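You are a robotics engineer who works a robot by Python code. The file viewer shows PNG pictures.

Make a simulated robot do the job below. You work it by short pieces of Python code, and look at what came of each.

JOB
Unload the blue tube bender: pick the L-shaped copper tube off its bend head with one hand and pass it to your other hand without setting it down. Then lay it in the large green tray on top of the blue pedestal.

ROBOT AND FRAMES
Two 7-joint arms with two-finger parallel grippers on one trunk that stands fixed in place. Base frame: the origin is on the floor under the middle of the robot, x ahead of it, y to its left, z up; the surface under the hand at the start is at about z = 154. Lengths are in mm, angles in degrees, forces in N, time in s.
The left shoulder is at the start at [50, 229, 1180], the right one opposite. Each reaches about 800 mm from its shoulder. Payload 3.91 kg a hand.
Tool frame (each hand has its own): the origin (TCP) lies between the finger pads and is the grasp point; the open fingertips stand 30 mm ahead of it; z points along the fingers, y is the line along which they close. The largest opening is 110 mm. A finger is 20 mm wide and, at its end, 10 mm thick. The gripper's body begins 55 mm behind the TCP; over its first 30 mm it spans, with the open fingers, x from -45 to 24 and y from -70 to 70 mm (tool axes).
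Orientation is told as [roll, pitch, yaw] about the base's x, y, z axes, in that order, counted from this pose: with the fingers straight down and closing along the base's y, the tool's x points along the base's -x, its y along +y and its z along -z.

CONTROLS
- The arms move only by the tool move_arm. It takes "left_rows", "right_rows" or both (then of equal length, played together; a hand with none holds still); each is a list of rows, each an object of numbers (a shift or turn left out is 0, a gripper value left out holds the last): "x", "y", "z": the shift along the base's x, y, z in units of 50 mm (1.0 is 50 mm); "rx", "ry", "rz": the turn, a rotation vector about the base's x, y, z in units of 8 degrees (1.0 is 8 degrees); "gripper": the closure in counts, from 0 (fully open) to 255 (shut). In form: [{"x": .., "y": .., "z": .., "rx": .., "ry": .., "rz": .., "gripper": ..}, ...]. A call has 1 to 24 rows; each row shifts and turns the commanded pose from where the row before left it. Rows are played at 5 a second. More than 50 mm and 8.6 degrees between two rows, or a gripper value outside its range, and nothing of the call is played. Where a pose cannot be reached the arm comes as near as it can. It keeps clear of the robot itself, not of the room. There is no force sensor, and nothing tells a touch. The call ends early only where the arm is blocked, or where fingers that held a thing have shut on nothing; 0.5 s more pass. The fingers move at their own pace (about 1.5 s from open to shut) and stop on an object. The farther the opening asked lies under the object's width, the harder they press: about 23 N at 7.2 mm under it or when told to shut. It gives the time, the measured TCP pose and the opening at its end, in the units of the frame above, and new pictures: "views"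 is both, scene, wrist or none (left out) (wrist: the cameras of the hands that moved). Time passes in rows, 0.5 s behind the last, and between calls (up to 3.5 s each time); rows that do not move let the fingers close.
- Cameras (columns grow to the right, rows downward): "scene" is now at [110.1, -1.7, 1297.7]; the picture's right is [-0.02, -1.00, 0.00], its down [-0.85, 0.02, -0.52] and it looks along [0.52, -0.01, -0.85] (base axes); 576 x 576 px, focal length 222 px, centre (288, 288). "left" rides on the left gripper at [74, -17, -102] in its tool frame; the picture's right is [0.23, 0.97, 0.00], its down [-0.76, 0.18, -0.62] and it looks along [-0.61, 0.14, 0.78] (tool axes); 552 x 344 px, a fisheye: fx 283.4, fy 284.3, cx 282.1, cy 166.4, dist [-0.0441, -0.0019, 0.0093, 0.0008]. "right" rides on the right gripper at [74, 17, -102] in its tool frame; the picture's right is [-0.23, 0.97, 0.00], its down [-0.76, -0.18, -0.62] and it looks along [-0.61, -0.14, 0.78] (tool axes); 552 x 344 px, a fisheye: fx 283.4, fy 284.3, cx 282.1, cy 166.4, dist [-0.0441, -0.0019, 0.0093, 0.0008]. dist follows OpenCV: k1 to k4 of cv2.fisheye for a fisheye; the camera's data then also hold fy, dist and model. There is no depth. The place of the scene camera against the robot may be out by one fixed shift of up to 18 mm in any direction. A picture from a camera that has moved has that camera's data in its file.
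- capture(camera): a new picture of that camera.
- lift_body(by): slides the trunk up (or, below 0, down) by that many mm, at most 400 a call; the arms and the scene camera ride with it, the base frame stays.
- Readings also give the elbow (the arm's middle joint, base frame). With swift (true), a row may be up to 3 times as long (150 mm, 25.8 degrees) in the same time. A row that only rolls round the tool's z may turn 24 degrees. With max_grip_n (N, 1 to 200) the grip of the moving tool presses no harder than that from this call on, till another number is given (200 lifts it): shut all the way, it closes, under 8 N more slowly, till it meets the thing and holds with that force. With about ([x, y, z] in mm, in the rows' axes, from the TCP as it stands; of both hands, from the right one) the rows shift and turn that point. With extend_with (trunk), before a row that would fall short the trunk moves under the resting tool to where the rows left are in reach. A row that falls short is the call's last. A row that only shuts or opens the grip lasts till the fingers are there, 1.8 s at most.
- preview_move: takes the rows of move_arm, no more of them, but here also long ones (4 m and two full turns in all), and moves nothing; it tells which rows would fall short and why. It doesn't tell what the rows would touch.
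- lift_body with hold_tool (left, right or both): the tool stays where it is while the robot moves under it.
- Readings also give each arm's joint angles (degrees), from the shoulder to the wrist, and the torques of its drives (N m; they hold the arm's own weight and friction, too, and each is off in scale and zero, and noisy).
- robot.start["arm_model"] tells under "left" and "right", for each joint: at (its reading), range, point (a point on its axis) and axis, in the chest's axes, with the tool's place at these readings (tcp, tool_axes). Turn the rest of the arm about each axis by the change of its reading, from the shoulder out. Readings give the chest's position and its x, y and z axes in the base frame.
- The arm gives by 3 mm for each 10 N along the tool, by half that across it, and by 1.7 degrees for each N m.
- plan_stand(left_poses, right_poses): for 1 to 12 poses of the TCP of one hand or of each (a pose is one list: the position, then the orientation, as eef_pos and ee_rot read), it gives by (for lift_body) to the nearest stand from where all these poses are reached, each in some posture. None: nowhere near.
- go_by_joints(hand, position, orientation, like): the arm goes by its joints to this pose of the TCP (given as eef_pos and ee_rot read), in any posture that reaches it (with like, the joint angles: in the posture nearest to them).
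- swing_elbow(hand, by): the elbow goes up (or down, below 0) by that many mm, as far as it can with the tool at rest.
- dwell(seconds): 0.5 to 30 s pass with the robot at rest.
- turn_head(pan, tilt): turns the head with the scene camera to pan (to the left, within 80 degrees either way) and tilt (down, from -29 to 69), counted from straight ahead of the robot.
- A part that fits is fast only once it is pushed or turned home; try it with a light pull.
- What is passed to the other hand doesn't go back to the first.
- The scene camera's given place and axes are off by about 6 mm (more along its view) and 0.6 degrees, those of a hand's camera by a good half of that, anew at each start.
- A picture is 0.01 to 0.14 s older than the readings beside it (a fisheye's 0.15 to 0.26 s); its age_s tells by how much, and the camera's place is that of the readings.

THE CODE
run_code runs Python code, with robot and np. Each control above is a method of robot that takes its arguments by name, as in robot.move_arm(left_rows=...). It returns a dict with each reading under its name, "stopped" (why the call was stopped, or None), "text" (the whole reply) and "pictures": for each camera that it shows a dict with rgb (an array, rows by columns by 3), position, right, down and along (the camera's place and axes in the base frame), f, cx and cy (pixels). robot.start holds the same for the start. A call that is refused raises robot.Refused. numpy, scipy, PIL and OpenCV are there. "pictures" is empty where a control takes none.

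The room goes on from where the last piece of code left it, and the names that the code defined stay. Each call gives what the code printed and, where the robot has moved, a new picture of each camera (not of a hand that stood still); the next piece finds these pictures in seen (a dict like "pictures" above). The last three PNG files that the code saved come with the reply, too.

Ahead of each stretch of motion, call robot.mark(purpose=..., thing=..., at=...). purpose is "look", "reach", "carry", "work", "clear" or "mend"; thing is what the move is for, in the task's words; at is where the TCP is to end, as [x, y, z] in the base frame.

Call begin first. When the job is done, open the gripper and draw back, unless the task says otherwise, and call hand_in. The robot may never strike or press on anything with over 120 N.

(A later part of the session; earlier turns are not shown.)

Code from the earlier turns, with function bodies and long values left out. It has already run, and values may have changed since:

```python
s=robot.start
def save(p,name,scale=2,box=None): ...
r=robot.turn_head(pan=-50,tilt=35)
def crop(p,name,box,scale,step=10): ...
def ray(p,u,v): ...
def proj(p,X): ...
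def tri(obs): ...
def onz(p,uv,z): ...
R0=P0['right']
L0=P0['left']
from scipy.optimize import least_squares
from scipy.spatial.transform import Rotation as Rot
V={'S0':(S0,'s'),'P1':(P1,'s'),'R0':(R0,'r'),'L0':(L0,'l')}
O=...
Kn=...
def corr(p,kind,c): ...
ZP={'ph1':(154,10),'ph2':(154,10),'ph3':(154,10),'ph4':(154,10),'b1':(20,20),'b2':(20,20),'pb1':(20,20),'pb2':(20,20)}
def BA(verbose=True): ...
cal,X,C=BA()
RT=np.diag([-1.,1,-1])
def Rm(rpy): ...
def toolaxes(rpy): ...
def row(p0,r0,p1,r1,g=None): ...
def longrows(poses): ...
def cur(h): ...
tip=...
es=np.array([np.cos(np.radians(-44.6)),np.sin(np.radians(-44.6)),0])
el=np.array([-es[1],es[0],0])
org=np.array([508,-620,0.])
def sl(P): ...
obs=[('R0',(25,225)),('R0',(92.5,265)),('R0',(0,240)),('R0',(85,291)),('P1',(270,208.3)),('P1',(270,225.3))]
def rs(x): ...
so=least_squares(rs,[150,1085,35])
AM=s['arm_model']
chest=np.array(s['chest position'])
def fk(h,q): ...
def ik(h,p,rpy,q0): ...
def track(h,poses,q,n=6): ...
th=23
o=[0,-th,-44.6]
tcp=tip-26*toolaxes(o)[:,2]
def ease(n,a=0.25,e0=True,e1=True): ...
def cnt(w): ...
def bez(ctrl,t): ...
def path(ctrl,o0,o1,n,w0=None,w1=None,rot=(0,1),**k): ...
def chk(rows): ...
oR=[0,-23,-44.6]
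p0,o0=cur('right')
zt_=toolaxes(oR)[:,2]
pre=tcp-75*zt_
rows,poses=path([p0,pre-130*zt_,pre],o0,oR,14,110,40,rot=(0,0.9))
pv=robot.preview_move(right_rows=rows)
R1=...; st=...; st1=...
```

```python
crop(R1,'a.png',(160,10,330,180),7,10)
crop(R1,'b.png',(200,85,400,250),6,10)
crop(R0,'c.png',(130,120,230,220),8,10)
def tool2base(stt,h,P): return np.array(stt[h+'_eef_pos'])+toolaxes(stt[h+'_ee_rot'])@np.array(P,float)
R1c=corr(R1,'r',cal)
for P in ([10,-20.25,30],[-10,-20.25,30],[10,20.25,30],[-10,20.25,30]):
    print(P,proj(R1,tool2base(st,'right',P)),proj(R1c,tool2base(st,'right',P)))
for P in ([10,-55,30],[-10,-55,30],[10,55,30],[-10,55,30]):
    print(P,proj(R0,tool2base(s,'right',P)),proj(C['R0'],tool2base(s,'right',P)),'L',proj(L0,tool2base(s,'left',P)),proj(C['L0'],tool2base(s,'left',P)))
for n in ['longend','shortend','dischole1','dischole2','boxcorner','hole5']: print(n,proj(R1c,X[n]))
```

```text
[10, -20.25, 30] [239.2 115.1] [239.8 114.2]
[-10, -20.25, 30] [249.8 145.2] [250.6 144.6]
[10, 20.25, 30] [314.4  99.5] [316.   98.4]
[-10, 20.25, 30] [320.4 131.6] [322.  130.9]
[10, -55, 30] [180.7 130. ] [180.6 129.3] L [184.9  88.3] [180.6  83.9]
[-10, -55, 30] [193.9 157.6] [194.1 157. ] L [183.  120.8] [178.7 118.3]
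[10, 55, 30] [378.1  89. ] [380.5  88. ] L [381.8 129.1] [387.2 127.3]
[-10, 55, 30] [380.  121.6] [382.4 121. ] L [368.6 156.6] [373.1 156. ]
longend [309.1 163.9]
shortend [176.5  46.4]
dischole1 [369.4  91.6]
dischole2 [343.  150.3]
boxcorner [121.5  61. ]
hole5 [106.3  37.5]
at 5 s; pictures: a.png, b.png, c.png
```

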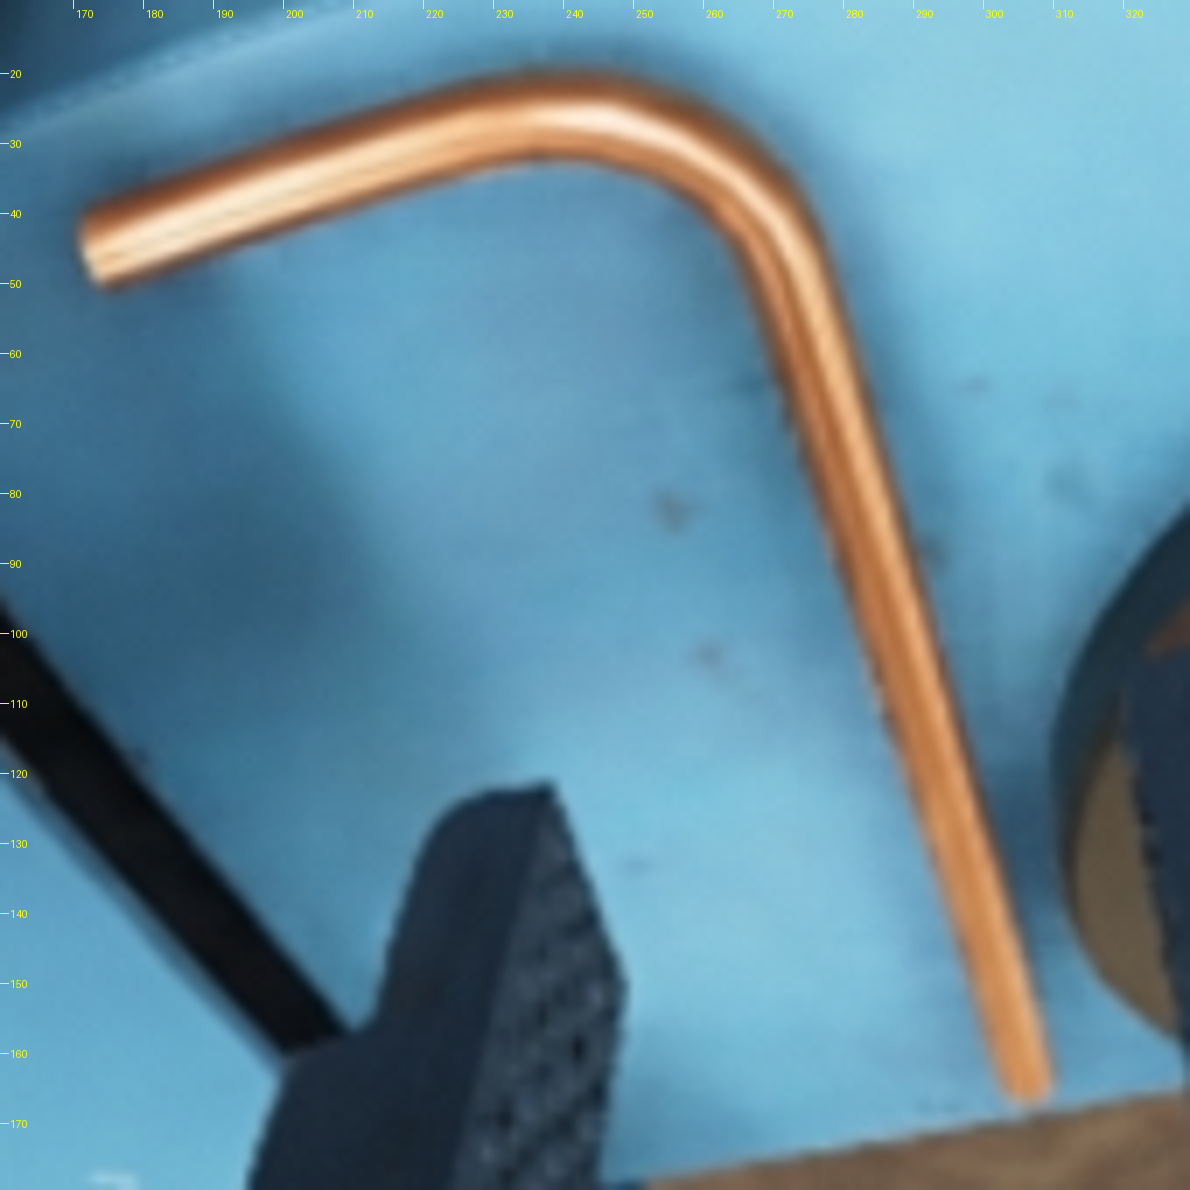

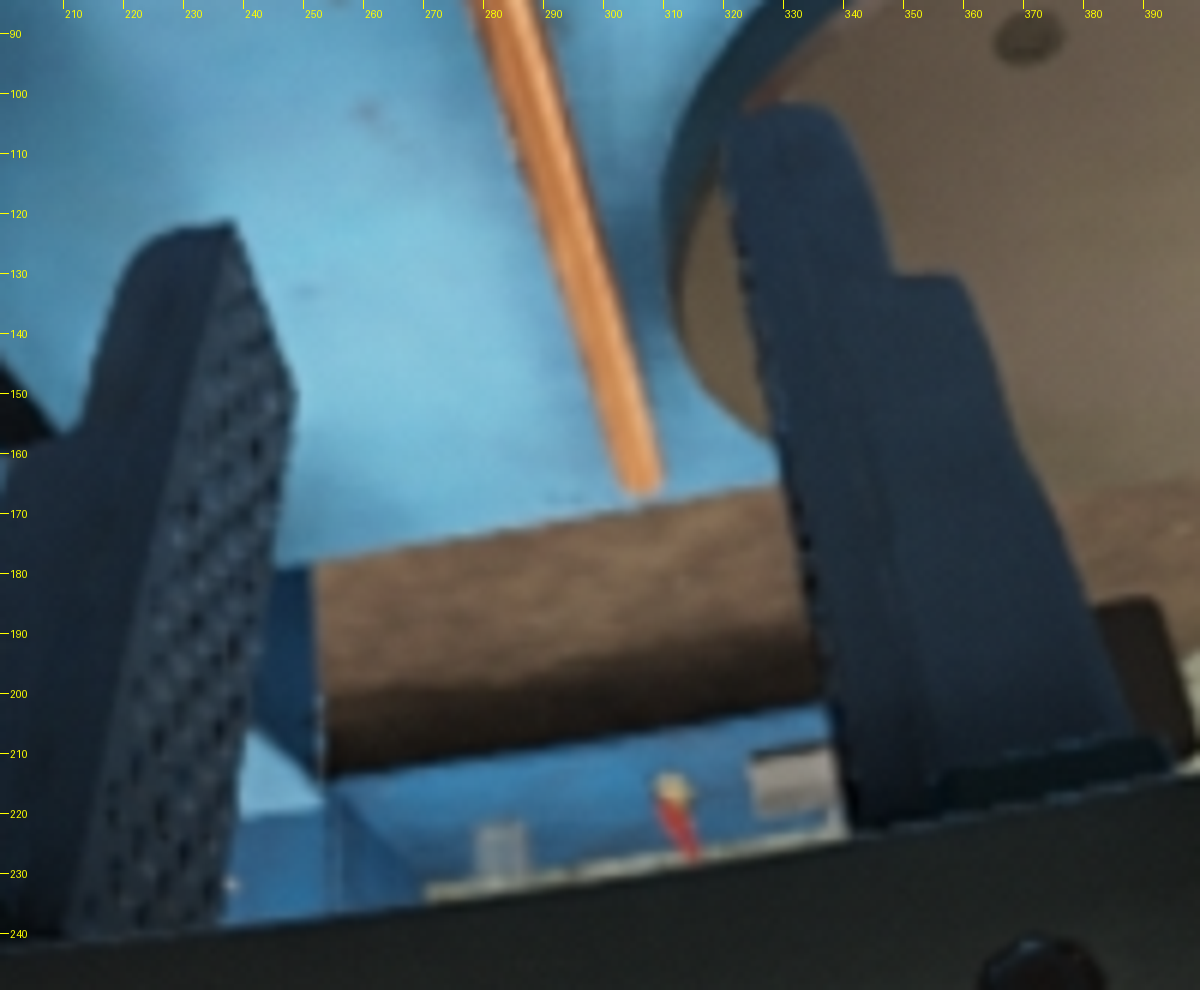

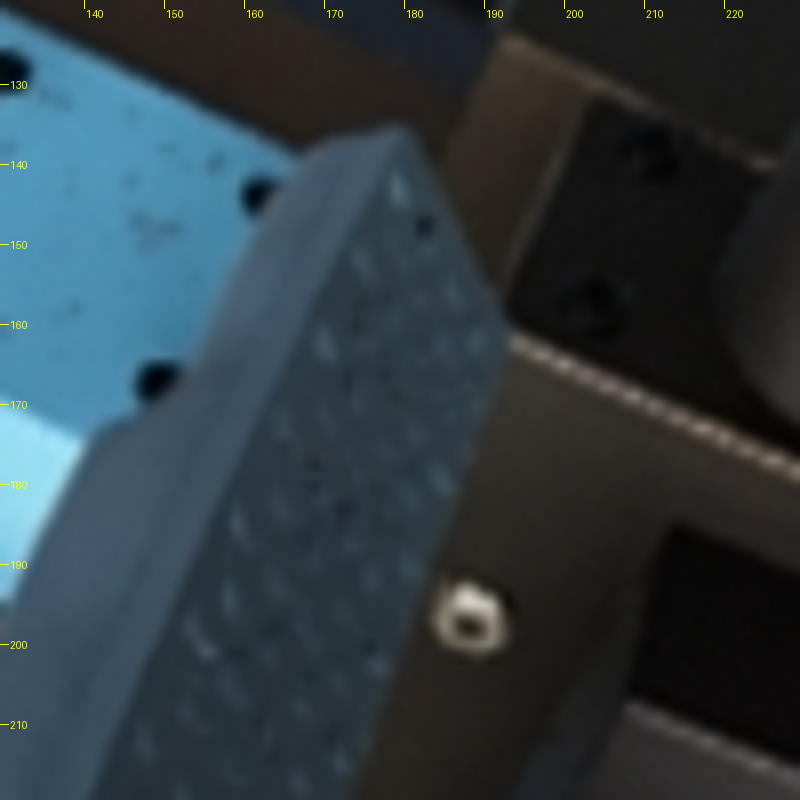

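```python
V['R1']=(R1,'r')
O['longend']['R1']=(306.0,165); O['shortend']['R1']=(173.6,44.7); O['dischole1']['R1']=(370.8,90.5)
O['longend']['R0']=(82.6,212.7); O['longend']['P1']=(292.8,250.1); O['shortend']['R0']=(60.3,142.5)
O['dischole3']=dict(R1=(454.5,98.5),P1=(256.4,259.9),S0=(496.5,173.4))
O['dischole4']=dict(R1=(415,149.7),P1=(262.9,249.9),S0=(516.4,164.3))
O['boxcorner']['R1']=(108.5,57.5);O['hole5']['R1']=(99,36.5)
O['spot']=dict(R1=(344,43),R0=(104.5,178),S0=(526,205.8))
O['wspot']=dict(R1=(88.5,135),R0=(22.3,145.5),P1=(337.3,259.6))
FT=[('R1',st1,'right',1,-1,(238.3,121)),('R1',st1,'right',-1,-1,(248.8,150)),('R1',st1,'right',1,1,(319.5,105.5)),
    ('R0',s,'right',1,-1,(179.5,135)),('R0',s,'right',-1,-1,(193,161)),('R0',s,'right',1,1,(386,93.5)),('R0',s,'right',-1,1,(387.5,126)),
    ('L0',s,'left',1,-1,(172,82)),('L0',s,'left',-1,-1,(170.5,117)),('L0',s,'left',1,1,(388,127.5)),('L0',s,'left',-1,1,(374,156))]
def BA(show=(),ft=True):
    names=list(O); vs=list(V)
    X0=np.array([tri([(V[v][0],uv) for v,uv in O[n].items()])[0] for n in names])
    sig=np.array([4,4,7,.5,.5,.5]+[2.5,2.5,4.5,.3,.3,.3]*2+[9,9,9]+[1,0.7,0.7]+[.5,.5,.5,.1,.1,.1]*len(vs))
    N=len(sig)
    def cams(c):
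        C={}
        for j,k in enumerate(vs):
            p,kd=V[k]; cc=c[:21].copy(); i={'s':0,'r':6,'l':12}[kd]; cc[i:i+6]+=c[24+6*j:30+6*j]; C[k]=corr(p,kd,cc)
        return C
    def ftres(c,C): return [proj(C[v],tool2base(S_,h,[a*(10+c[21]),b*(S_[h+'_gripper_width']/2+c[22]),30+c[23]]))-uv for v,S_,h,a,b,uv in FT]
    def res(x):
        c=x[:N];X=x[N:].reshape(-1,3);C=cams(c)
        r=[c/sig]
        for n,Xi in zip(names,X):
            for v,uv in O[n].items(): r.append((proj(C[v],Xi)-uv)/0.5)
            if n in ZP: r.append([(Xi[2]-ZP[n][0])/ZP[n][1]])
        for v,Xi,uv in Kn: r.append((proj(C[v],Xi)-uv)/1.5)
        if ft: r+= [e/1.0 for e in ftres(c,C)]
        return np.concatenate(r)
    sol=least_squares(res,np.concatenate([np.zeros(N),X0.ravel()]),x_scale='jac')
    c=sol.x[:N];X=dict(zip(names,sol.x[N:].reshape(-1,3)))
    sd=np.sqrt(np.diag(np.linalg.inv(sol.jac.T@sol.jac)));C=cams(c)
    print('cost',sol.cost); print(np.round(c[:24],2).tolist()); print('ft',np.concatenate(ftres(c,C)))
    for j,n in enumerate(names):
        if n in show: print(n,X[n],'sd',sd[N+3*j:N+3+3*j],'res',np.concatenate([proj(C[v],X[n])-uv for v,uv in O[n].items()]))
    return c,X,C
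sh=['longend','shortend','dischole1','dischole2','dischole3','dischole4','spot','wspot','boxcorner','trayA','trayB','ph1','b1']
_=BA(sh,False)
cal,X,C=BA(sh)
def edges(p,c,n,L=12):
    from scipy.ndimage import map_coordinates
    im=p['rgb'].astype(float); sgn=im[...,0]-im[...,2]
    t=np.arange(-L,L+.01,.1); n=np.array(n,float)/np.linalg.norm(n)
    v=map_coordinates(sgn,[c[1]+t*n[1],c[0]+t*n[0]],order=1)
    i=np.argmax(v*np.exp(-(t/L)**2)); out=[]
    for dr,bg in((-1,v[:15].mean()),(1,v[-15:].mean())):
        th=(bg+0.75*v[i])/2; j=i
        while 0<j<len(t)-1 and v[j]>th: j+=dr
        out.append(np.array(c)+t[j]*n)
    return out
zt=(X['longend'][2]+X['shortend'][2])/2
for c_ in [(274,55),(278.5,70),(283,85),(288,100),(294,120),(299,140),(304,157)]:
    a,b=edges(R1,c_,(0.96,-0.29)); P=onz(C['R1'],(a+b)/2,zt)
    dia=np.linalg.norm(ray(C['R1'],*a)[1]-ray(C['R1'],*b)[1])*np.linalg.norm(P-C['R1']['position'])
    print(a,b,sl(P),'dia %.1f'%dia)
for uv in [(310,125),(313,100),(327,82),(350,64)]: print('disc base',sl(onz(C['R1'],uv,zt-4)))
```

```text
cost 18.791976626326363
[-2.46, 0.85, 6.4, -0.43, -0.24, 0.16, 1.54, -2.57, 1.19, -0.34, -0.4, -0.04, -1.5, -0.54, 9.54, -0.1, 0.23, 0.06, 3.51, -5.36, -3.49, 0.0, 0.0, -0.0]
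ft [-0.6 -3.1 -0.2 -2.  -6.  -3.3  0.1 -2.3  0.2 -0.9 -7.4 -2.2 -6.9 -2.   8.2  1.7  7.9  1.5  1.1 -0.2  0.8  0.4]
dischole1 [ 603.5 -623.3  930.1] sd [2.1 2.  1.8] res [-0.3  0.1  0.1 -0.2  0.   0.  -0.1 -0.1]
dischole2 [ 647.4 -703.1  928.3] sd [5.3 7.4 4.4] res [ 0.1  0.  -0.  -0.1 -0.  -0. ]
longend [ 641.4 -754.6  919.2] sd [4.  4.9 3.1] res [ 0.2 -0.1  0.2  0.6 -0.1  0.3  0.3 -0. ]
shortend [ 462.6 -659.6  919.3] sd [1.4 2.3 2.5] res [-0.2 -0.1  0.6  0.  -0.2  0.1]
boxcorner [ 428.9 -646.4  960.7] sd [1.3 2.  1.9] res [-0.1 -0.4 -0.6 -0.3  0.1 -0.1]
ph1 [ 557.5 -288.9  158.7] sd [3.5 2.7 7.2] res [ 0.2 -0.1 -0.  -0.2  0.2  0.2]
b1 [1536.   -20.    22.3] sd [14.8  4.2 13.4] res [-0.1  0.1  0.   0.1  0.1 -0.1  0.3  0. ]
trayA [622.6 201.1 907. ] sd [3.3 2.  2.9] res [ 0.1  0.1 -0.1  0.1 -0.   0.3]
trayB [318.3 503.2 909. ] sd [2.7 5.4 4.4] res [-0.2 -0.1 -0.2 -0.1]
dischole3 [ 681.7 -581.9  929.3] sd [2.5 1.9 1.7] res [-0.1 -0.  -0.4  0.2  0.2 -0.1]
dischole4 [ 723.5 -659.4  929.1] sd [3.5 2.7 2.1] res [-0.  -0.1 -0.1  0.2  0.  -0.2]
spot [ 565.4 -607.6  915.3] sd [1.8 1.8 1.8] res [ 0.1  0.   0.  -0.1  0.1  0.1]
wspot [ 419.  -723.1  962.3] sd [1.4 2.9 2. ] res [-0.   0.1  0.3 -0.1 -0.   0.1]
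cost 27.188693772545516
[-3.1, 1.17, 6.82, -0.49, -0.21, 0.19, -0.33, -3.41, 2.38, -0.29, -0.34, 0.0, 1.09, 0.25, 11.43, 0.01, 0.13, 0.04, 2.72, -6.04, -3.15, -0.33, 1.17, -0.55]
ft [-0.1  0.2  0.   0.4 -0.2 -1.   0.5  0.4  0.4  1.1 -0.7 -0.3 -0.8 -1.   0.   0.7  0.2 -0.3  0.2 -0.2  0.2 -0.1]
dischole1 [ 602.5 -624.3  928.6] sd [1.7 1.4 1.6] res [-0.2  0.1  0.1 -0.1  0.   0.  -0.1 -0. ]
dischole2 [ 645.7 -702.9  927.5] sd [5.  7.2 4.4] res [ 0.1  0.1 -0.1 -0.1 -0.1  0. ]
longend [ 639.9 -754.8  918.1] sd [3.6 4.5 3. ] res [ 0.2 -0.1  0.2  0.7 -0.2  0.3  0.3 -0. ]
shortend [ 461.7 -660.4  918. ] sd [0.8 2.  2.4] res [-0.2 -0.1  0.5 -0.  -0.2  0.1]
boxcorner [ 428.1 -647.1  959.5] sd [0.7 1.8 1.8] res [-0.1 -0.4 -0.7 -0.3  0.2 -0.1]
ph1 [ 556.7 -289.3  156.3] sd [3.1 2.1 7. ] res [ 0.2 -0.2  0.  -0.2  0.2  0.2]
b1 [1534.8  -20.5   20.3] sd [14.2  2.9 13.2] res [-0.1  0.1  0.   0.1  0.1 -0.1  0.3 -0. ]
trayA [625.3 203.6 902.9] sd [2.1 1.2 2.3] res [ 0.2  0.3 -0.3 -0.  -0.3  0.6]
trayB [319.1 507.5 905.8] sd [1.5 4.1 3.3] res [-0.2 -0.1 -0.2 -0.1]
dischole3 [ 680.9 -582.9  927.7] sd [2.2 1.2 1.6] res [-0.  -0.  -0.4  0.2  0.2 -0. ]
dischole4 [ 722.6 -660.3  927.6] sd [3.2 2.1 1.9] res [-0.  -0.  -0.   0.2  0.  -0.2]
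spot [ 564.5 -608.7  913.8] sd [1.3 1.2 1.7] res [ 0.1  0.1 -0.  -0.2  0.1  0.2]
wspot [ 418.2 -723.8  960.8] sd [0.8 2.7 1.8] res [-0.   0.1  0.2 -0.2 -0.1  0.2]
[268.4  56.7] [280.4  53.1] [ 27.7  -1.  918. ] dia 8.5
[273.2  71.6] [284.6  68.1] [ 42.2  -1.2 918. ] dia 8.5
[277.6  86.6] [288.8  83.2] [ 58.2  -1.6 918. ] dia 8.8
[282.6 101.6] [293.2  98.4] [ 76.1  -1.7 918. ] dia 8.8
[289.  121.5] [298.6 118.6] [103.5  -2.  918. ] dia 8.8
[295.3 141.1] [304.  138.5] [135.9  -2.2 918. ] dia 8.8
[300.3 158.1] [308.7 155.6] [170.   -2.6 918. ] dia 9.4
disc base [120.7  10.7 914. ]
disc base [ 86.6  18.  914. ]
disc base [ 68.3  31.7 914. ]
disc base [ 53.1  50.9 914. ]
at 5 s; pictures: none, as the robot has not moved
```

```python
qR=np.array(st['right_joint angles'])
for s_ in (52,58):
  for th in (15,17,19,21,23):
    o=[0,-th,-45.2]; A=toolaxes(o)
    tipc=org+s_*es-1.6*el+[0,0,914+10*np.sin(np.radians(th))]
    t_=tipc-30*A[:,2]
    q,e=ik('right',t_,o,qR)
    print(s_,th,t_,q,'%.1f'%e,robot.preview_move(right_rows=longrows([cur('right'),(t_,o)]))['text'][:80])
```

```text
52 15 [ 538.4 -652.1  945.6] [  81.6   55.2  -84.5   30.3  -96.6   71.1 -158.7] 0.0 every row is in reach
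52 17 [ 537.7 -651.4  945.6] [  81.4   58.   -85.6   36.3  -97.4   69.1 -155.1] 0.0 every row is in reach
52 19 [ 537.  -650.7  945.6] [  81.3   60.4  -86.6   41.2  -98.6   67.  -151.9] 0.0 every row is in reach
52 21 [ 536.3 -650.   945.6] [  81.2   62.4  -87.4   45.4  -99.9   65.1 -149. ] 0.0 every row is in reach
52 23 [ 535.6 -649.3  945.5] [  81.1   64.1  -88.2   49.2 -101.5   63.1 -146.1] 0.0 every row is in reach
58 15 [ 542.7 -656.4  945.6] [  81.8   52.   -83.4   23.7  -96.6   71.  -162.3] 0.1 every row is in reach
58 17 [ 542.  -655.6  945.6] [  81.4   55.7  -84.8   31.4  -97.3   69.  -157.8] 0.0 every row is in reach
58 19 [ 541.3 -654.9  945.6] [  81.2   58.4  -85.9   37.1  -98.2   67.  -154.2] 0.0 every row is in reach
58 21 [ 540.6 -654.2  945.6] [  81.1   60.7  -86.8   41.8  -99.5   65.  -151. ] 0.0 every row is in reach
58 23 [ 539.9 -653.5  945.5] [  81.    62.6  -87.7   45.9 -101.    63.  -148.1] 0.0 every row is in reach
at 5 s; pictures: scene
```

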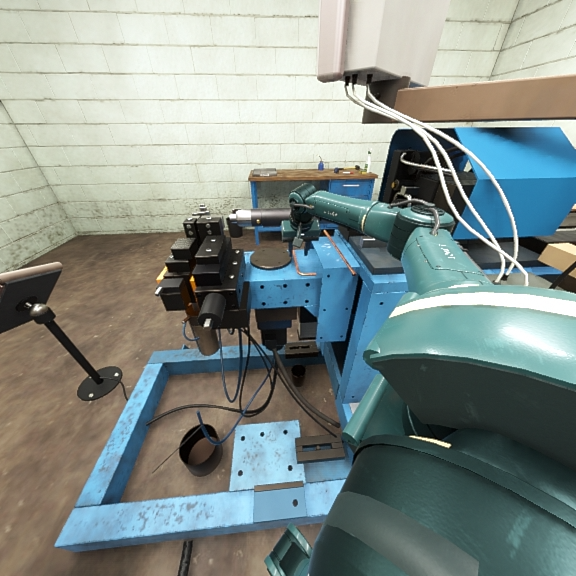

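```python
oR=[0,-19,-45.2]; A=toolaxes(oR)
tcp=org+58*es-1.6*el+[0,0,914+10*np.sin(np.radians(19))]-30*A[:,2]
p0,o0=cur('right')
rows,poses=path([p0,tcp-14*A[:,2]],o0,oR,5,40,30)
chk(rows)
robot.mark(purpose="reach",thing="L-shaped copper tube",at=[float(v) for v in tcp])
st=robot.move_arm(right_rows=rows); print(st['text'], tcp-14*A[:,2])
st2=st
R2=robot.capture(camera='right')['pictures']['right']
crop(R2,'a.png',(0,0,552,344),2.5,20)
crop(R2,'b.png',(130,10,350,230),6,10)
R2c=corr(R2,'r',cal)
for n in ['longend','shortend','dischole1','dischole3','dischole4','boxcorner','hole5','spot','wspot']: print(n,proj(R2c,X[n]))
```

```text
5 rows; max mm 15.1 max deg 1.1
time_s: 6.4
left_eef_pos: [429.1, 135.2, 1129.9]
left_ee_rot: [0.0, 0.0, 0.1]
left_gripper_width: 109.9
left_joint angles: [115.2, 36.4, -96.4, 101.9, 111.5, -94.3, 65.3]
left_joint torques: [7.61, -1.28, 3.89, -2.06, -0.05, 0.01, -0.05]
left_elbow: [285.1, 396.8, 1290.1]
right_eef_pos: [539.2, -650.7, 960.8]
right_ee_rot: [0.3, -19.0, -44.8]
right_gripper_width: 29.6
right_joint angles: [83.4, 60.6, -86.9, 41.1, -98.4, 68.5, -153.0]
right_joint torques: [11.71, 2.32, 4.53, 0.24, -0.12, -0.27, -0.16]
right_elbow: [220.7, -490.1, 1160.8]
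right joints allow a turn about the tool's z of: [320.0, -20.0]
trunk travel left (down, up): [-400.0, 103.0]
chest position: [-0.2, -0.5, 1180.8]
chest axes: [[1.0, 0.0, 0.0], [0.0, 1.0, -0.0001], [0.0, 0.0001, 1.0]]
head pan, tilt: [-50.0, 34.9] [ 538.1 -651.7  958.9]
longend [309.8 207.1]
shortend [134.2  64.7]
dischole1 [394.2 123.4]
dischole3 [488.3 129.3]
dischole4 [436.3 187.5]
boxcorner [36.6 86.3]
hole5 [41.  55.8]
spot [362.1  60.8]
wspot [ 41.2 178.4]
at 6 s; pictures: scene, right, a.png, b.png
```

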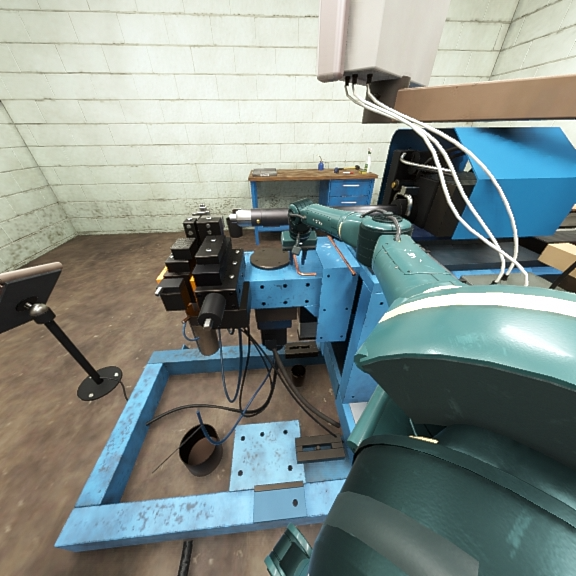

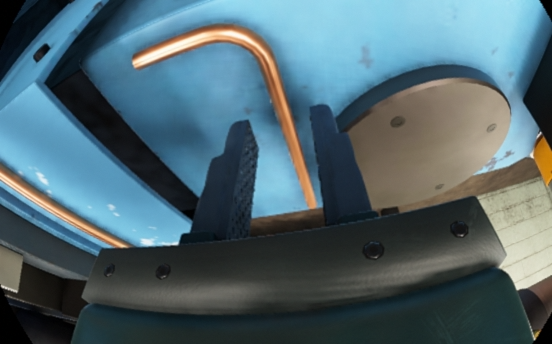

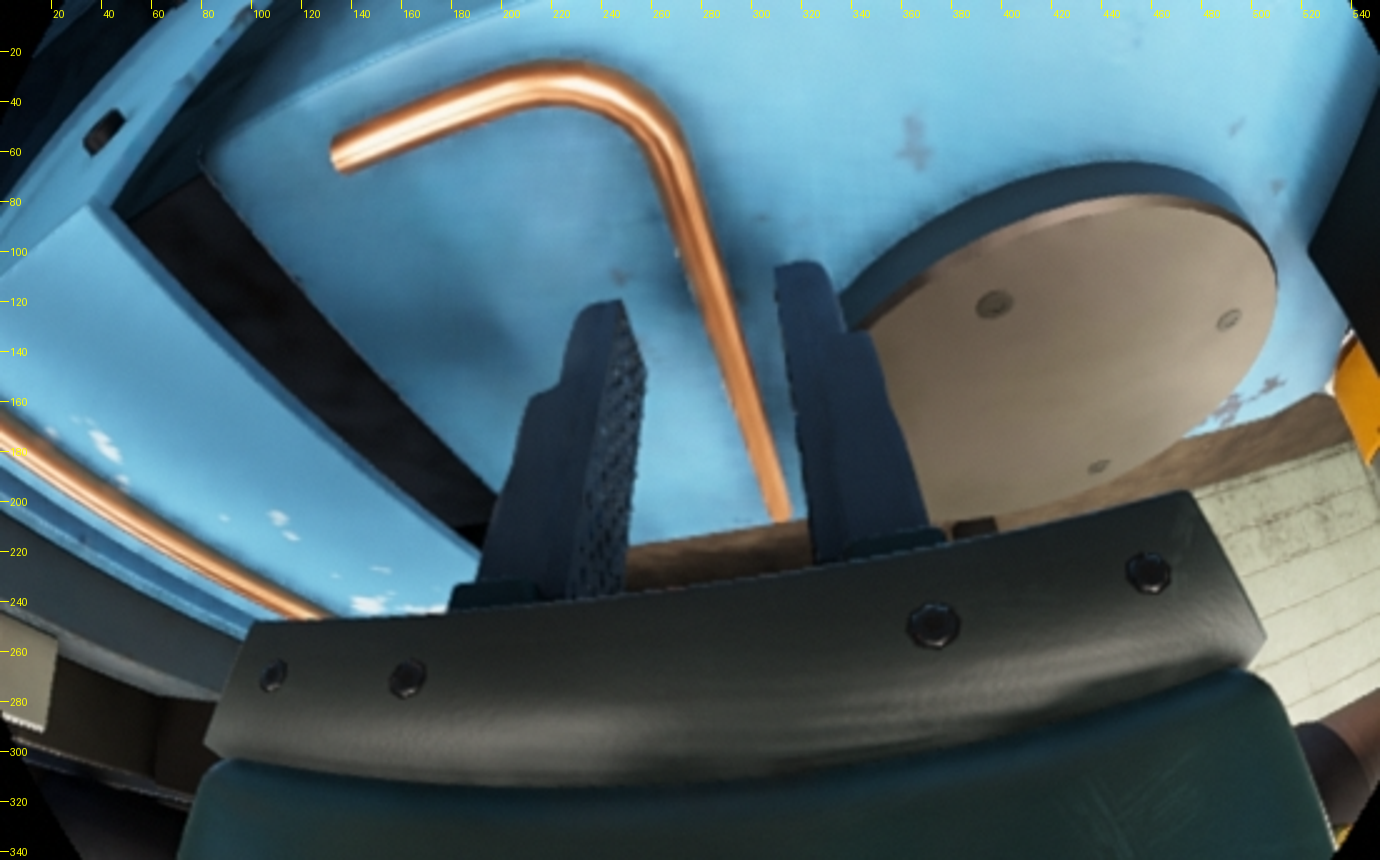

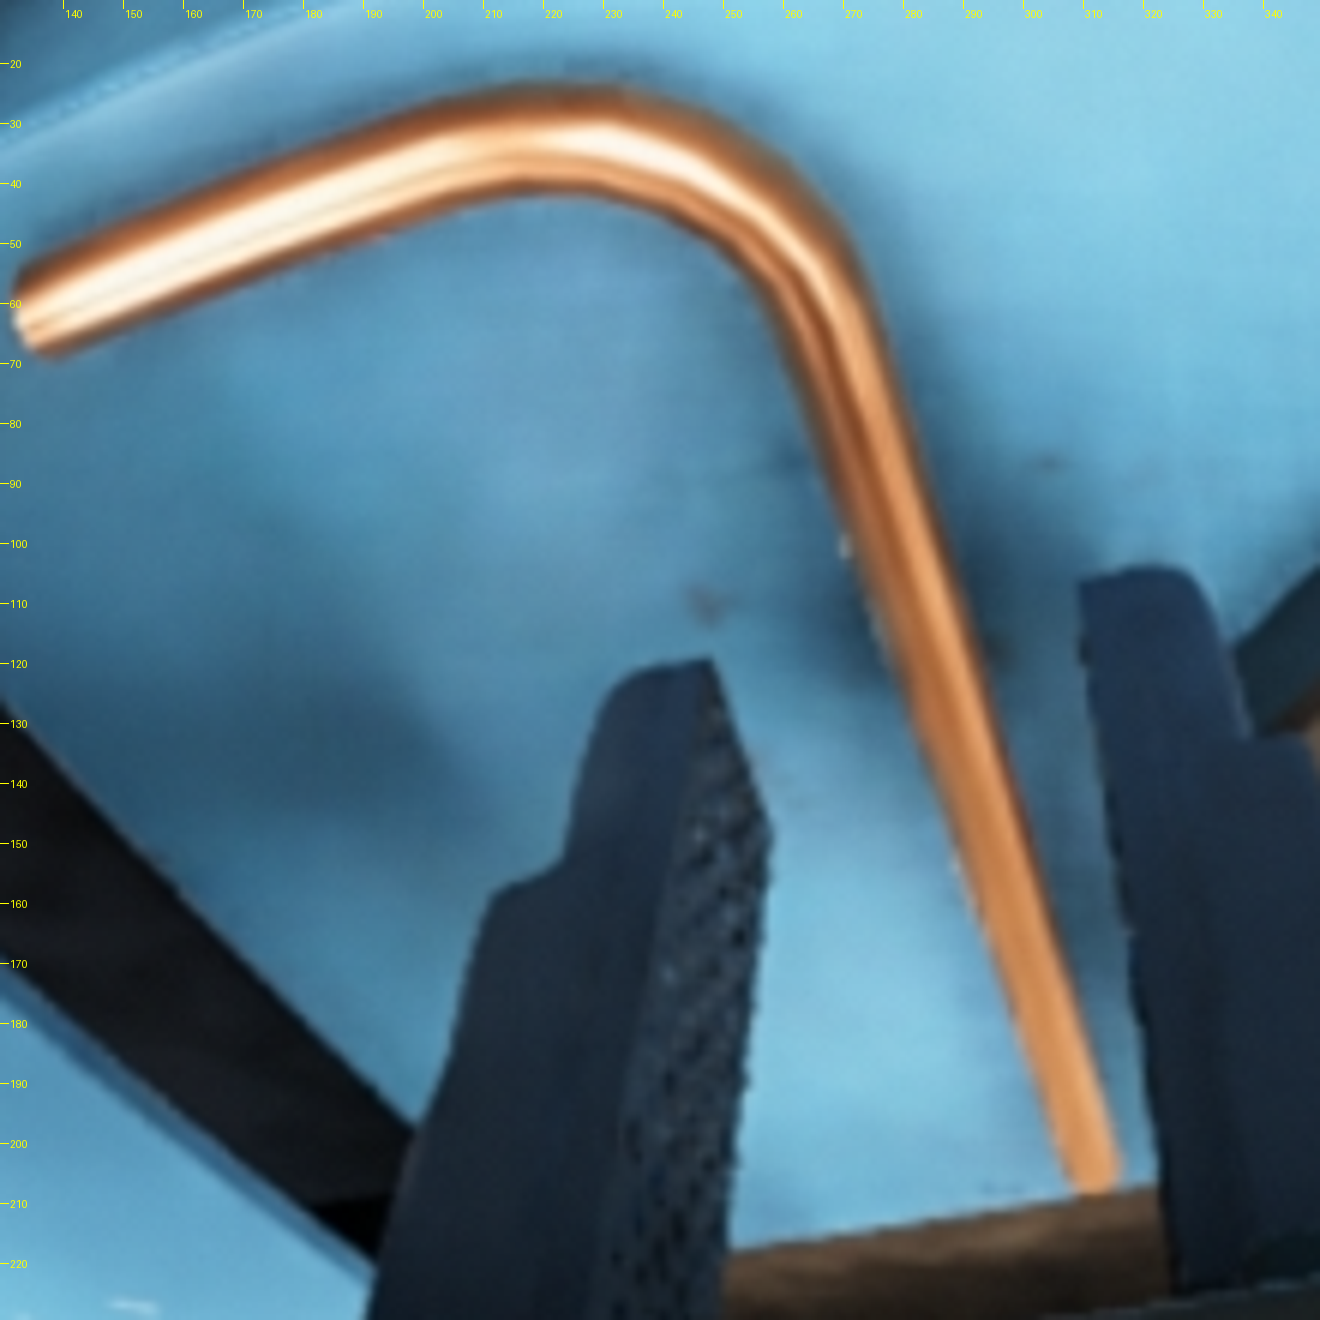

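```python
V['R2']=(R2,'r')
for n,uv in dict(longend=(311.8,206.5),shortend=(135.2,61.6),dischole1=(397.2,121.2),dischole3=(491,127.1),dischole4=(439,186.1),boxcorner=(37,80),hole5=(41.2,52.3),spot=(365,57.5),wspot=(41.5,177)).items(): O[n]['R2']=uv
O['spot2']=dict(R1=(255.5,82.6),R2=(247.4,110.3))
O['spot3']=dict(R1=(299,64.4),R2=(304.4,86.7))
O['spot4']=dict(R1=(451.7,36.2),R2=(494,50))
FT+= [('R2',st2,'right',1,-1,(248,119)),('R2',st2,'right',-1,-1,(258.2,148)),('R2',st2,'right',1,1,(309.3,106))]
def BA(show=(),ft=True):
    names=list(O); vs=list(V)
    X0=np.array([tri([(V[v][0],uv) for v,uv in O[n].items()])[0] for n in names])
    sig=np.array([4,4,7,.5,.5,.5]+[2.5,2.5,4.5,.3,.3,.3]*2+[9,9,9]+[1,0.7,0.7]+sum([[.8,.8,.8,.25,.25,.25] if V[k][1]!='s' else [.5,.5,.5,.1,.1,.1] for k in vs],[]))
    N=len(sig)
    def cams(c):
        C={}
        for j,k in enumerate(vs):
            p,kd=V[k]; cc=c[:21].copy(); i={'s':0,'r':6,'l':12}[kd]; cc[i:i+6]+=c[24+6*j:30+6*j]; C[k]=corr(p,kd,cc)
        return C
    FA=[(np.array(S_[h+'_eef_pos']),toolaxes(S_[h+'_ee_rot'])) for v,S_,h,a,b,uv in FT]
    def ftres(c): 
        CC={v:corr(V[v][0],V[v][1],c) for v in set(f[0] for f in FT)}
        return [proj(CC[v],fa[0]+fa[1]@[a*(10+c[21]),b*(S_[h+'_gripper_width']/2+c[22]),30+c[23]])-uv for (v,S_,h,a,b,uv),fa in zip(FT,FA)]
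    def res(x):
        c=x[:N];X=x[N:].reshape(-1,3);C=cams(c)
        r=[c/sig]
        for n,Xi in zip(names,X):
            for v,uv in O[n].items(): r.append((proj(C[v],Xi)-uv)/(1.5 if n in('boxcorner','wspot') else 0.5))
            if n in ZP: r.append([(Xi[2]-ZP[n][0])/ZP[n][1]])
        for v,Xi,uv in Kn: r.append((proj(C[v],Xi)-uv)/1.5)
        if ft: r+= [e/1.0 for e in ftres(c)]
        return np.concatenate(r)
    sol=least_squares(res,np.concatenate([np.zeros(N),X0.ravel()]),x_scale='jac')
    c=sol.x[:N];X=dict(zip(names,sol.x[N:].reshape(-1,3)))
    sd=np.sqrt(np.diag(np.linalg.inv(sol.jac.T@sol.jac)));C=cams(c)
    print('cost',sol.cost); print(np.round(c[:24],2).tolist()); print(vs,c[24:].reshape(-1,6)); print('ft',np.concatenate(ftres(c)))
    for j,n in enumerate(names):
        if n in show: print(n,X[n],'sd',sd[N+3*j:N+3+3*j],'res',np.concatenate([proj(C[v],X[n])-uv for v,uv in O[n].items()]))
    return c,X,C
cal,X,C=BA(sh+['spot2','spot3','spot4'])
def Acam(p): return np.stack([p['right'],p['down'],p['along']],1)
def truept(v,S_,h,P):
    c0=corr(V[v][0],V[v][1],cal); loc=np.linalg.solve(Acam(c0),tool2base(S_,h,P)-c0['position']); return C[v]['position']+Acam(C[v])@loc
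for P in ([0,0,0],[9.7,-16,30+cal[23]],[9.7,16,30+cal[23]],[-9.7,-16,30+cal[23]],[-9.7,16,30+cal[23]]): print(P,truept('R2',st2,'right',P),sl(truept('R2',st2,'right',P)))
zt=X['shortend'][2]
for c_ in [(271,70),(277,90),(283,110),(289,130),(295,150),(301,170),(307,190)]:
    a,b=edges(R2,c_,(0.96,-0.29),14); P=onz(C['R2'],(a+b)/2,zt)
    dia=np.linalg.norm(ray(C['R2'],*a)[1]-ray(C['R2'],*b)[1])*np.linalg.norm(P-C['R2']['position'])
    print(a,b,sl(P),'dia %.1f'%dia)
```

```text
cost 39.617019756380266
[-2.95, 1.13, 6.63, -0.5, -0.25, 0.16, -0.21, -2.65, 2.62, -0.15, -0.28, -0.15, 0.98, 0.2, 11.35, -0.02, 0.21, 0.02, 3.26, -6.12, -3.22, -0.32, 1.27, -0.46]
['S0', 'P1', 'R0', 'L0', 'R1', 'R2'] [[-0.   0.  -0.   0.  -0.   0.1]
 [-0.  -0.   0.1 -0.   0.  -0.1]
 [ 0.3  0.1 -0.2 -0.2 -0.1  0.2]
 [-0.4 -0.1  0.3 -0.  -0.   0.1]
 [ 0.5 -0.5 -0.6  0.   0.2 -0. ]
 [-0.2  0.7  0.7 -0.  -0.   0.1]]
ft [-0.3 -1.2 -0.1 -0.8  0.1 -2.3 -0.7 -0.3 -1.   0.5 -1.5 -0.7 -1.6 -1.2  0.   0.6  0.2 -0.3  0.1 -0.1  0.2 -0.1  1.4  1.5  1.3  2.2  1.4  2. ]
dischole1 [ 602.4 -622.6  929.5] sd [1.7 1.3 1.6] res [-0.3  0.1  0.1 -0.2  0.  -0.1 -0.   0.1 -0.  -0.1]
dischole2 [ 646.5 -702.4  927.6] sd [5.1 7.3 4.4] res [ 0.   0.  -0.1 -0.  -0.1  0. ]
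longend [ 638.  -749.7  920.7] sd [3.5 4.5 2.9] res [ 0.1 -0.1  0.2  0.5 -0.2  0.2  0.3  0.1 -0.  -0.2]
shortend [ 462.4 -659.9  918.3] sd [0.9 1.7 1.9] res [-0.2 -0.1  0.5  0.  -0.2  0.2  0.  -0.1]
boxcorner [ 428.5 -646.6  959.2] sd [1.3 2.3 2.2] res [-0.1 -0.3 -0.6 -0.6  0.3 -1.2 -0.   0.8]
ph1 [ 557.1 -288.6  156.3] sd [3.3 2.3 7.1] res [ 0.2 -0.1  0.  -0.2  0.1  0.2]
b1 [1534.8  -19.4   20.7] sd [14.6  3.4 13.3] res [-0.1  0.1  0.   0.1  0.1 -0.1  0.3 -0. ]
trayA [624.9 203.4 903.8] sd [2.5 1.5 2.4] res [ 0.2  0.1 -0.3  0.1 -0.3  0.5]
trayB [319.1 507.5 905.9] sd [1.9 4.4 3.4] res [-0.2 -0.1 -0.2 -0.1]
dischole3 [ 680.  -580.9  928.7] sd [2.1 1.3 1.5] res [-0.1 -0.1 -0.4  0.2  0.2  0.   0.   0.1]
dischole4 [ 720.6 -657.1  929. ] sd [3.1 2.  1.8] res [ 0.  -0.  -0.1  0.3  0.  -0.1 -0.   0. ]
spot [ 564.5 -607.2  914.6] sd [1.3 1.1 1.6] res [ 0.1  0.  -0.  -0.3  0.1  0.1 -0.   0. ]
wspot [ 419.3 -723.9  960.9] sd [1.6 4.4 2.5] res [-0.   0.4  0.2  0.  -0.1  0.1 -0.  -0.3]
spot2 [ 534.4 -676.8  908.1] sd [3.8 6.9 7.8] res [-0. -0.  0.  0.]
spot3 [ 544.6 -635.2  922.7] sd [17.7 18.3 28.7] res [ 0.1 -0.  -0.   0. ]
spot4 [ 630.1 -546.1  912.8] sd [3.6 1.1 3.1] res [-0.  -0.2  0.   0.1]
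[0, 0, 0] [ 539.5 -651.7  961.1] [ 44.6  -0.5 961.1]
[9.7, -16, np.float64(29.537095528213822)] [ 528.6 -663.2  929.9] [ 45.1 -16.3 929.9]
[9.7, 16, np.float64(29.537095528213822)] [ 551.2 -640.5  930.1] [ 45.2  15.7 930.1]
[-9.7, -16, np.float64(29.537095528213822)] [ 541.6 -676.2  936.2] [ 63.4 -16.4 936.2]
[-9.7, 16, np.float64(29.537095528213822)] [ 564.2 -653.5  936.4] [ 63.5  15.6 936.4]
[262.1  72.7] [277.8  67.9] [ 25.3   0.3 918.3] dia 8.0
[268.7  92.5] [283.6  88. ] [ 39.1   0.1 918.3] dia 8.1
[276.  112.1] [289.6 108. ] [ 54.7   0.2 918.3] dia 8.0
[282.1 132.1] [295.3 128.1] [ 72.9  -0.2 918.3] dia 8.4
[288.9 151.9] [301.2 148.1] [ 94.4  -0.3 918.3] dia 8.6
[295.6 171.6] [306.7 168.3] [120.6  -0.5 918.3] dia 8.7
[302.3 191.4] [312.4 188.4] [154.   -0.7 918.3] dia 8.9
at 6 s; pictures: none, as the robot has not moved
```

```python
p0,o0=cur('right')
tgt=p0+4*es+0.4*el+[0,0,-16.0]
rows,_=path([p0,tgt],o0,o0,3)
rows.append(dict(gripper=255))
robot.mark(purpose="reach",thing="L-shaped copper tube",at=[float(v) for v in tgt])
st=robot.move_arm(right_rows=rows); print(st['text'],tgt)
st3=st
R3=robot.capture(camera='right')['pictures']['right']
crop(R3,'a.png',(0,0,552,344),2.5,20)
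crop(R3,'b.png',(110,20,350,240),5,10)
```

```text
time_s: 7.9
left_eef_pos: [429.1, 135.2, 1129.9]
left_ee_rot: [0.0, 0.0, 0.1]
left_gripper_width: 109.9
left_joint angles: [115.2, 36.4, -96.4, 101.9, 111.5, -94.3, 65.3]
left_joint torques: [7.59, -1.15, 3.87, -1.84, -0.01, 0.02, -0.02]
left_elbow: [285.1, 396.8, 1290.1]
right_eef_pos: [541.3, -653.6, 945.0]
right_ee_rot: [0.3, -19.1, -44.8]
right_gripper_width: 8.4
right_joint angles: [81.5, 58.8, -86.6, 37.7, -97.5, 66.6, -154.4]
right_joint torques: [12.6, 2.8, 4.56, -0.09, -0.08, -0.19, -0.1]
right_elbow: [225.9, -482.6, 1156.0]
right joints allow a turn about the tool's z of: [320.0, -10.0]
trunk travel left (down, up): [-400.0, 103.0]
chest position: [-0.2, -0.5, 1180.8]
chest axes: [[1.0, 0.0, 0.0], [0.0, 1.0, 0.0], [0.0, 0.0, 1.0]]
head pan, tilt: [-50.0, 34.9] [ 542.3 -653.2  944.8]
at 8 s; pictures: scene, right, a.png, b.png
```

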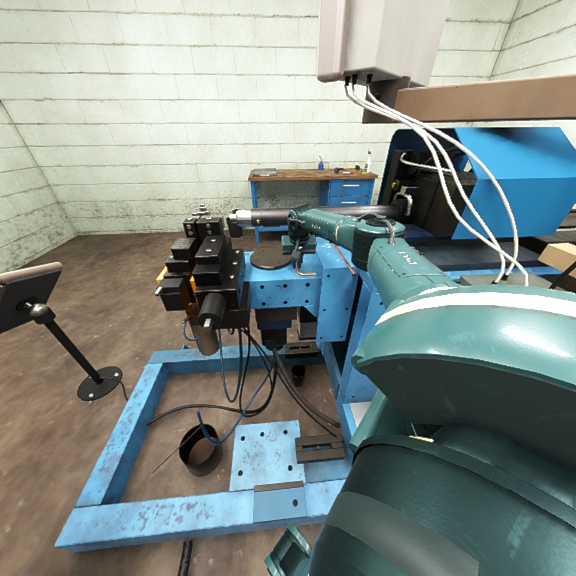

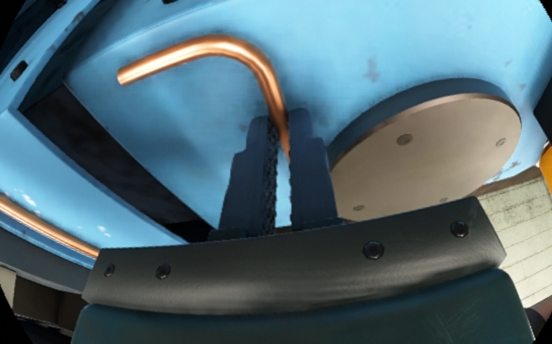

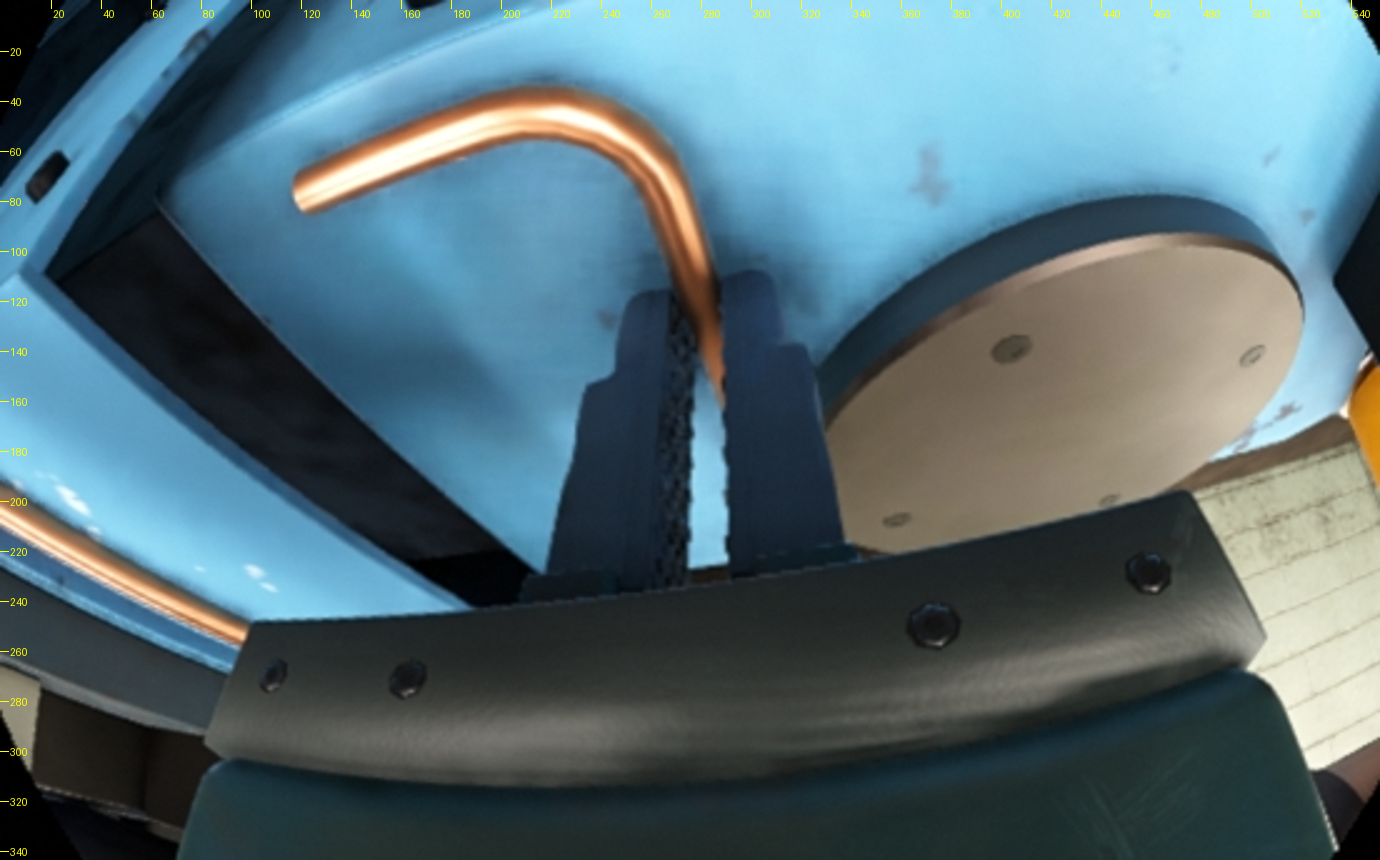

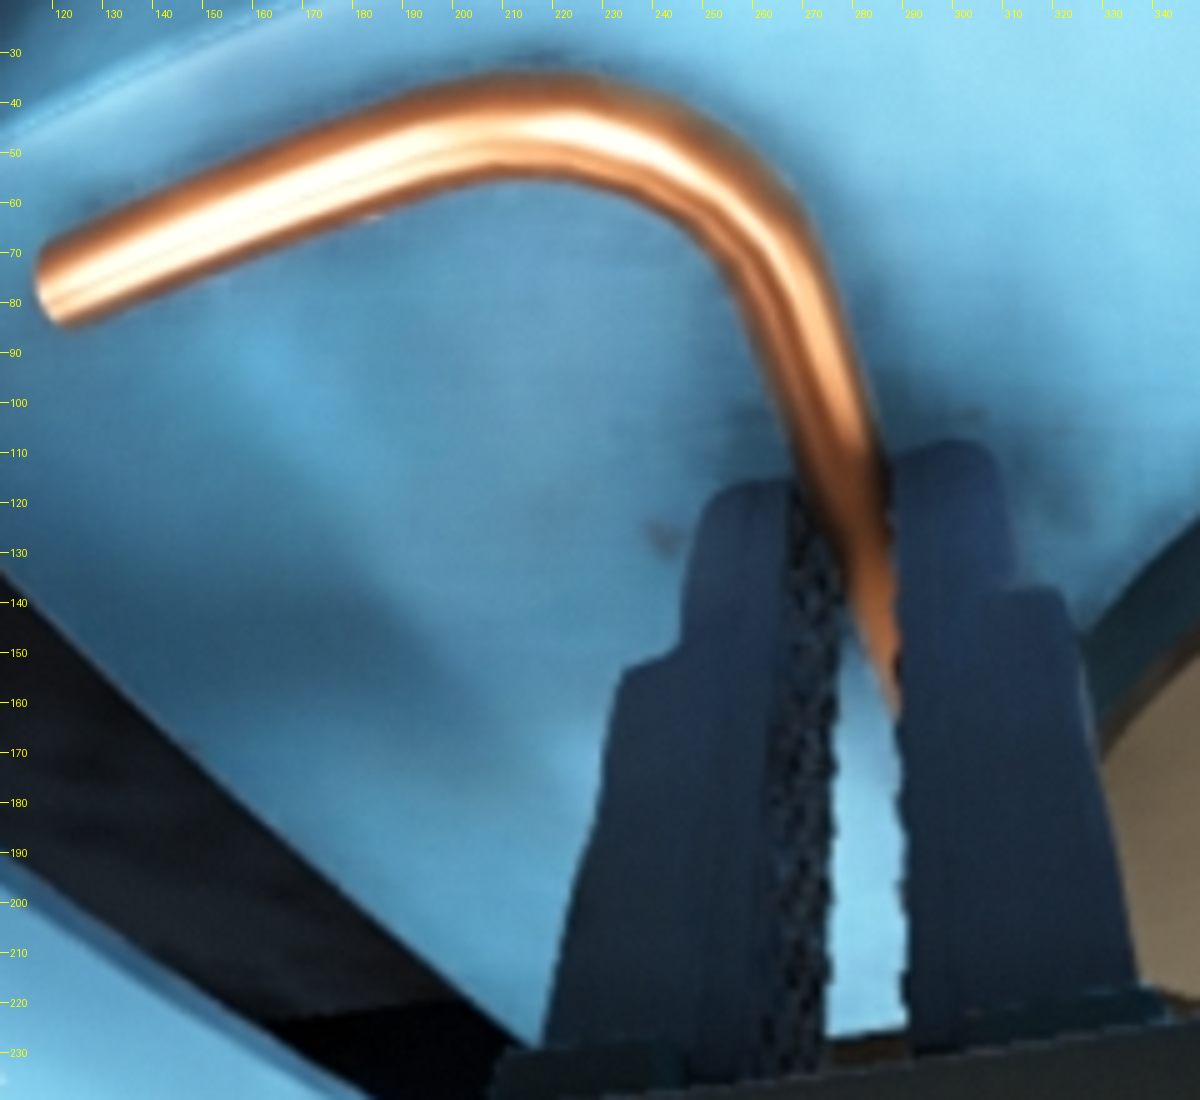

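```python
p0,o0=cur('right')
tgt=p0-15*es+2*el+[0,0,45]
rows,_=path([p0,p0+[0,0,30],tgt],o0,o0,5)
robot.mark(purpose="carry",thing="L-shaped copper tube",at=[float(v) for v in tgt])
st=robot.move_arm(right_rows=rows); print(st['text'],tgt)
st4=st
R4=robot.capture(camera='right')['pictures']['right'];P4=robot.capture(camera='scene')['pictures']['scene']
crop(R4,'a.png',(110,20,350,240),5,10)
crop(P4,'b.png',(235,180,375,300),8)
```

```text
time_s: 9.3
left_eef_pos: [429.0, 135.1, 1129.9]
left_ee_rot: [0.0, 0.0, 0.1]
left_gripper_width: 109.9
left_joint angles: [115.1, 36.4, -96.4, 101.9, 111.5, -94.3, 65.3]
left_joint torques: [7.62, -1.56, 3.99, -1.54, -0.05, 0.02, -0.05]
left_elbow: [287.3, 398.1, 1287.6]
right_eef_pos: [531.4, -641.8, 989.6]
right_ee_rot: [0.3, -19.0, -44.9]
right_gripper_width: 8.4
right_joint angles: [86.9, 64.0, -86.7, 48.4, -100.7, 72.7, -149.3]
right_joint torques: [11.46, 1.32, 5.48, 0.18, 0.01, -0.31, -0.23]
right_elbow: [203.3, -496.9, 1170.7]
right joints allow a turn about the tool's z of: [320.0, -20.0]
trunk travel left (down, up): [-400.0, 103.0]
chest position: [-0.2, -0.6, 1180.8]
chest axes: [[1.0, 0.0, 0.0], [0.0, 1.0, 0.0001], [0.0, -0.0001, 1.0]]
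head pan, tilt: [-50.0, 34.9] [ 532.  -641.6  990. ]
at 9 s; pictures: scene, right, a.png, b.png
```

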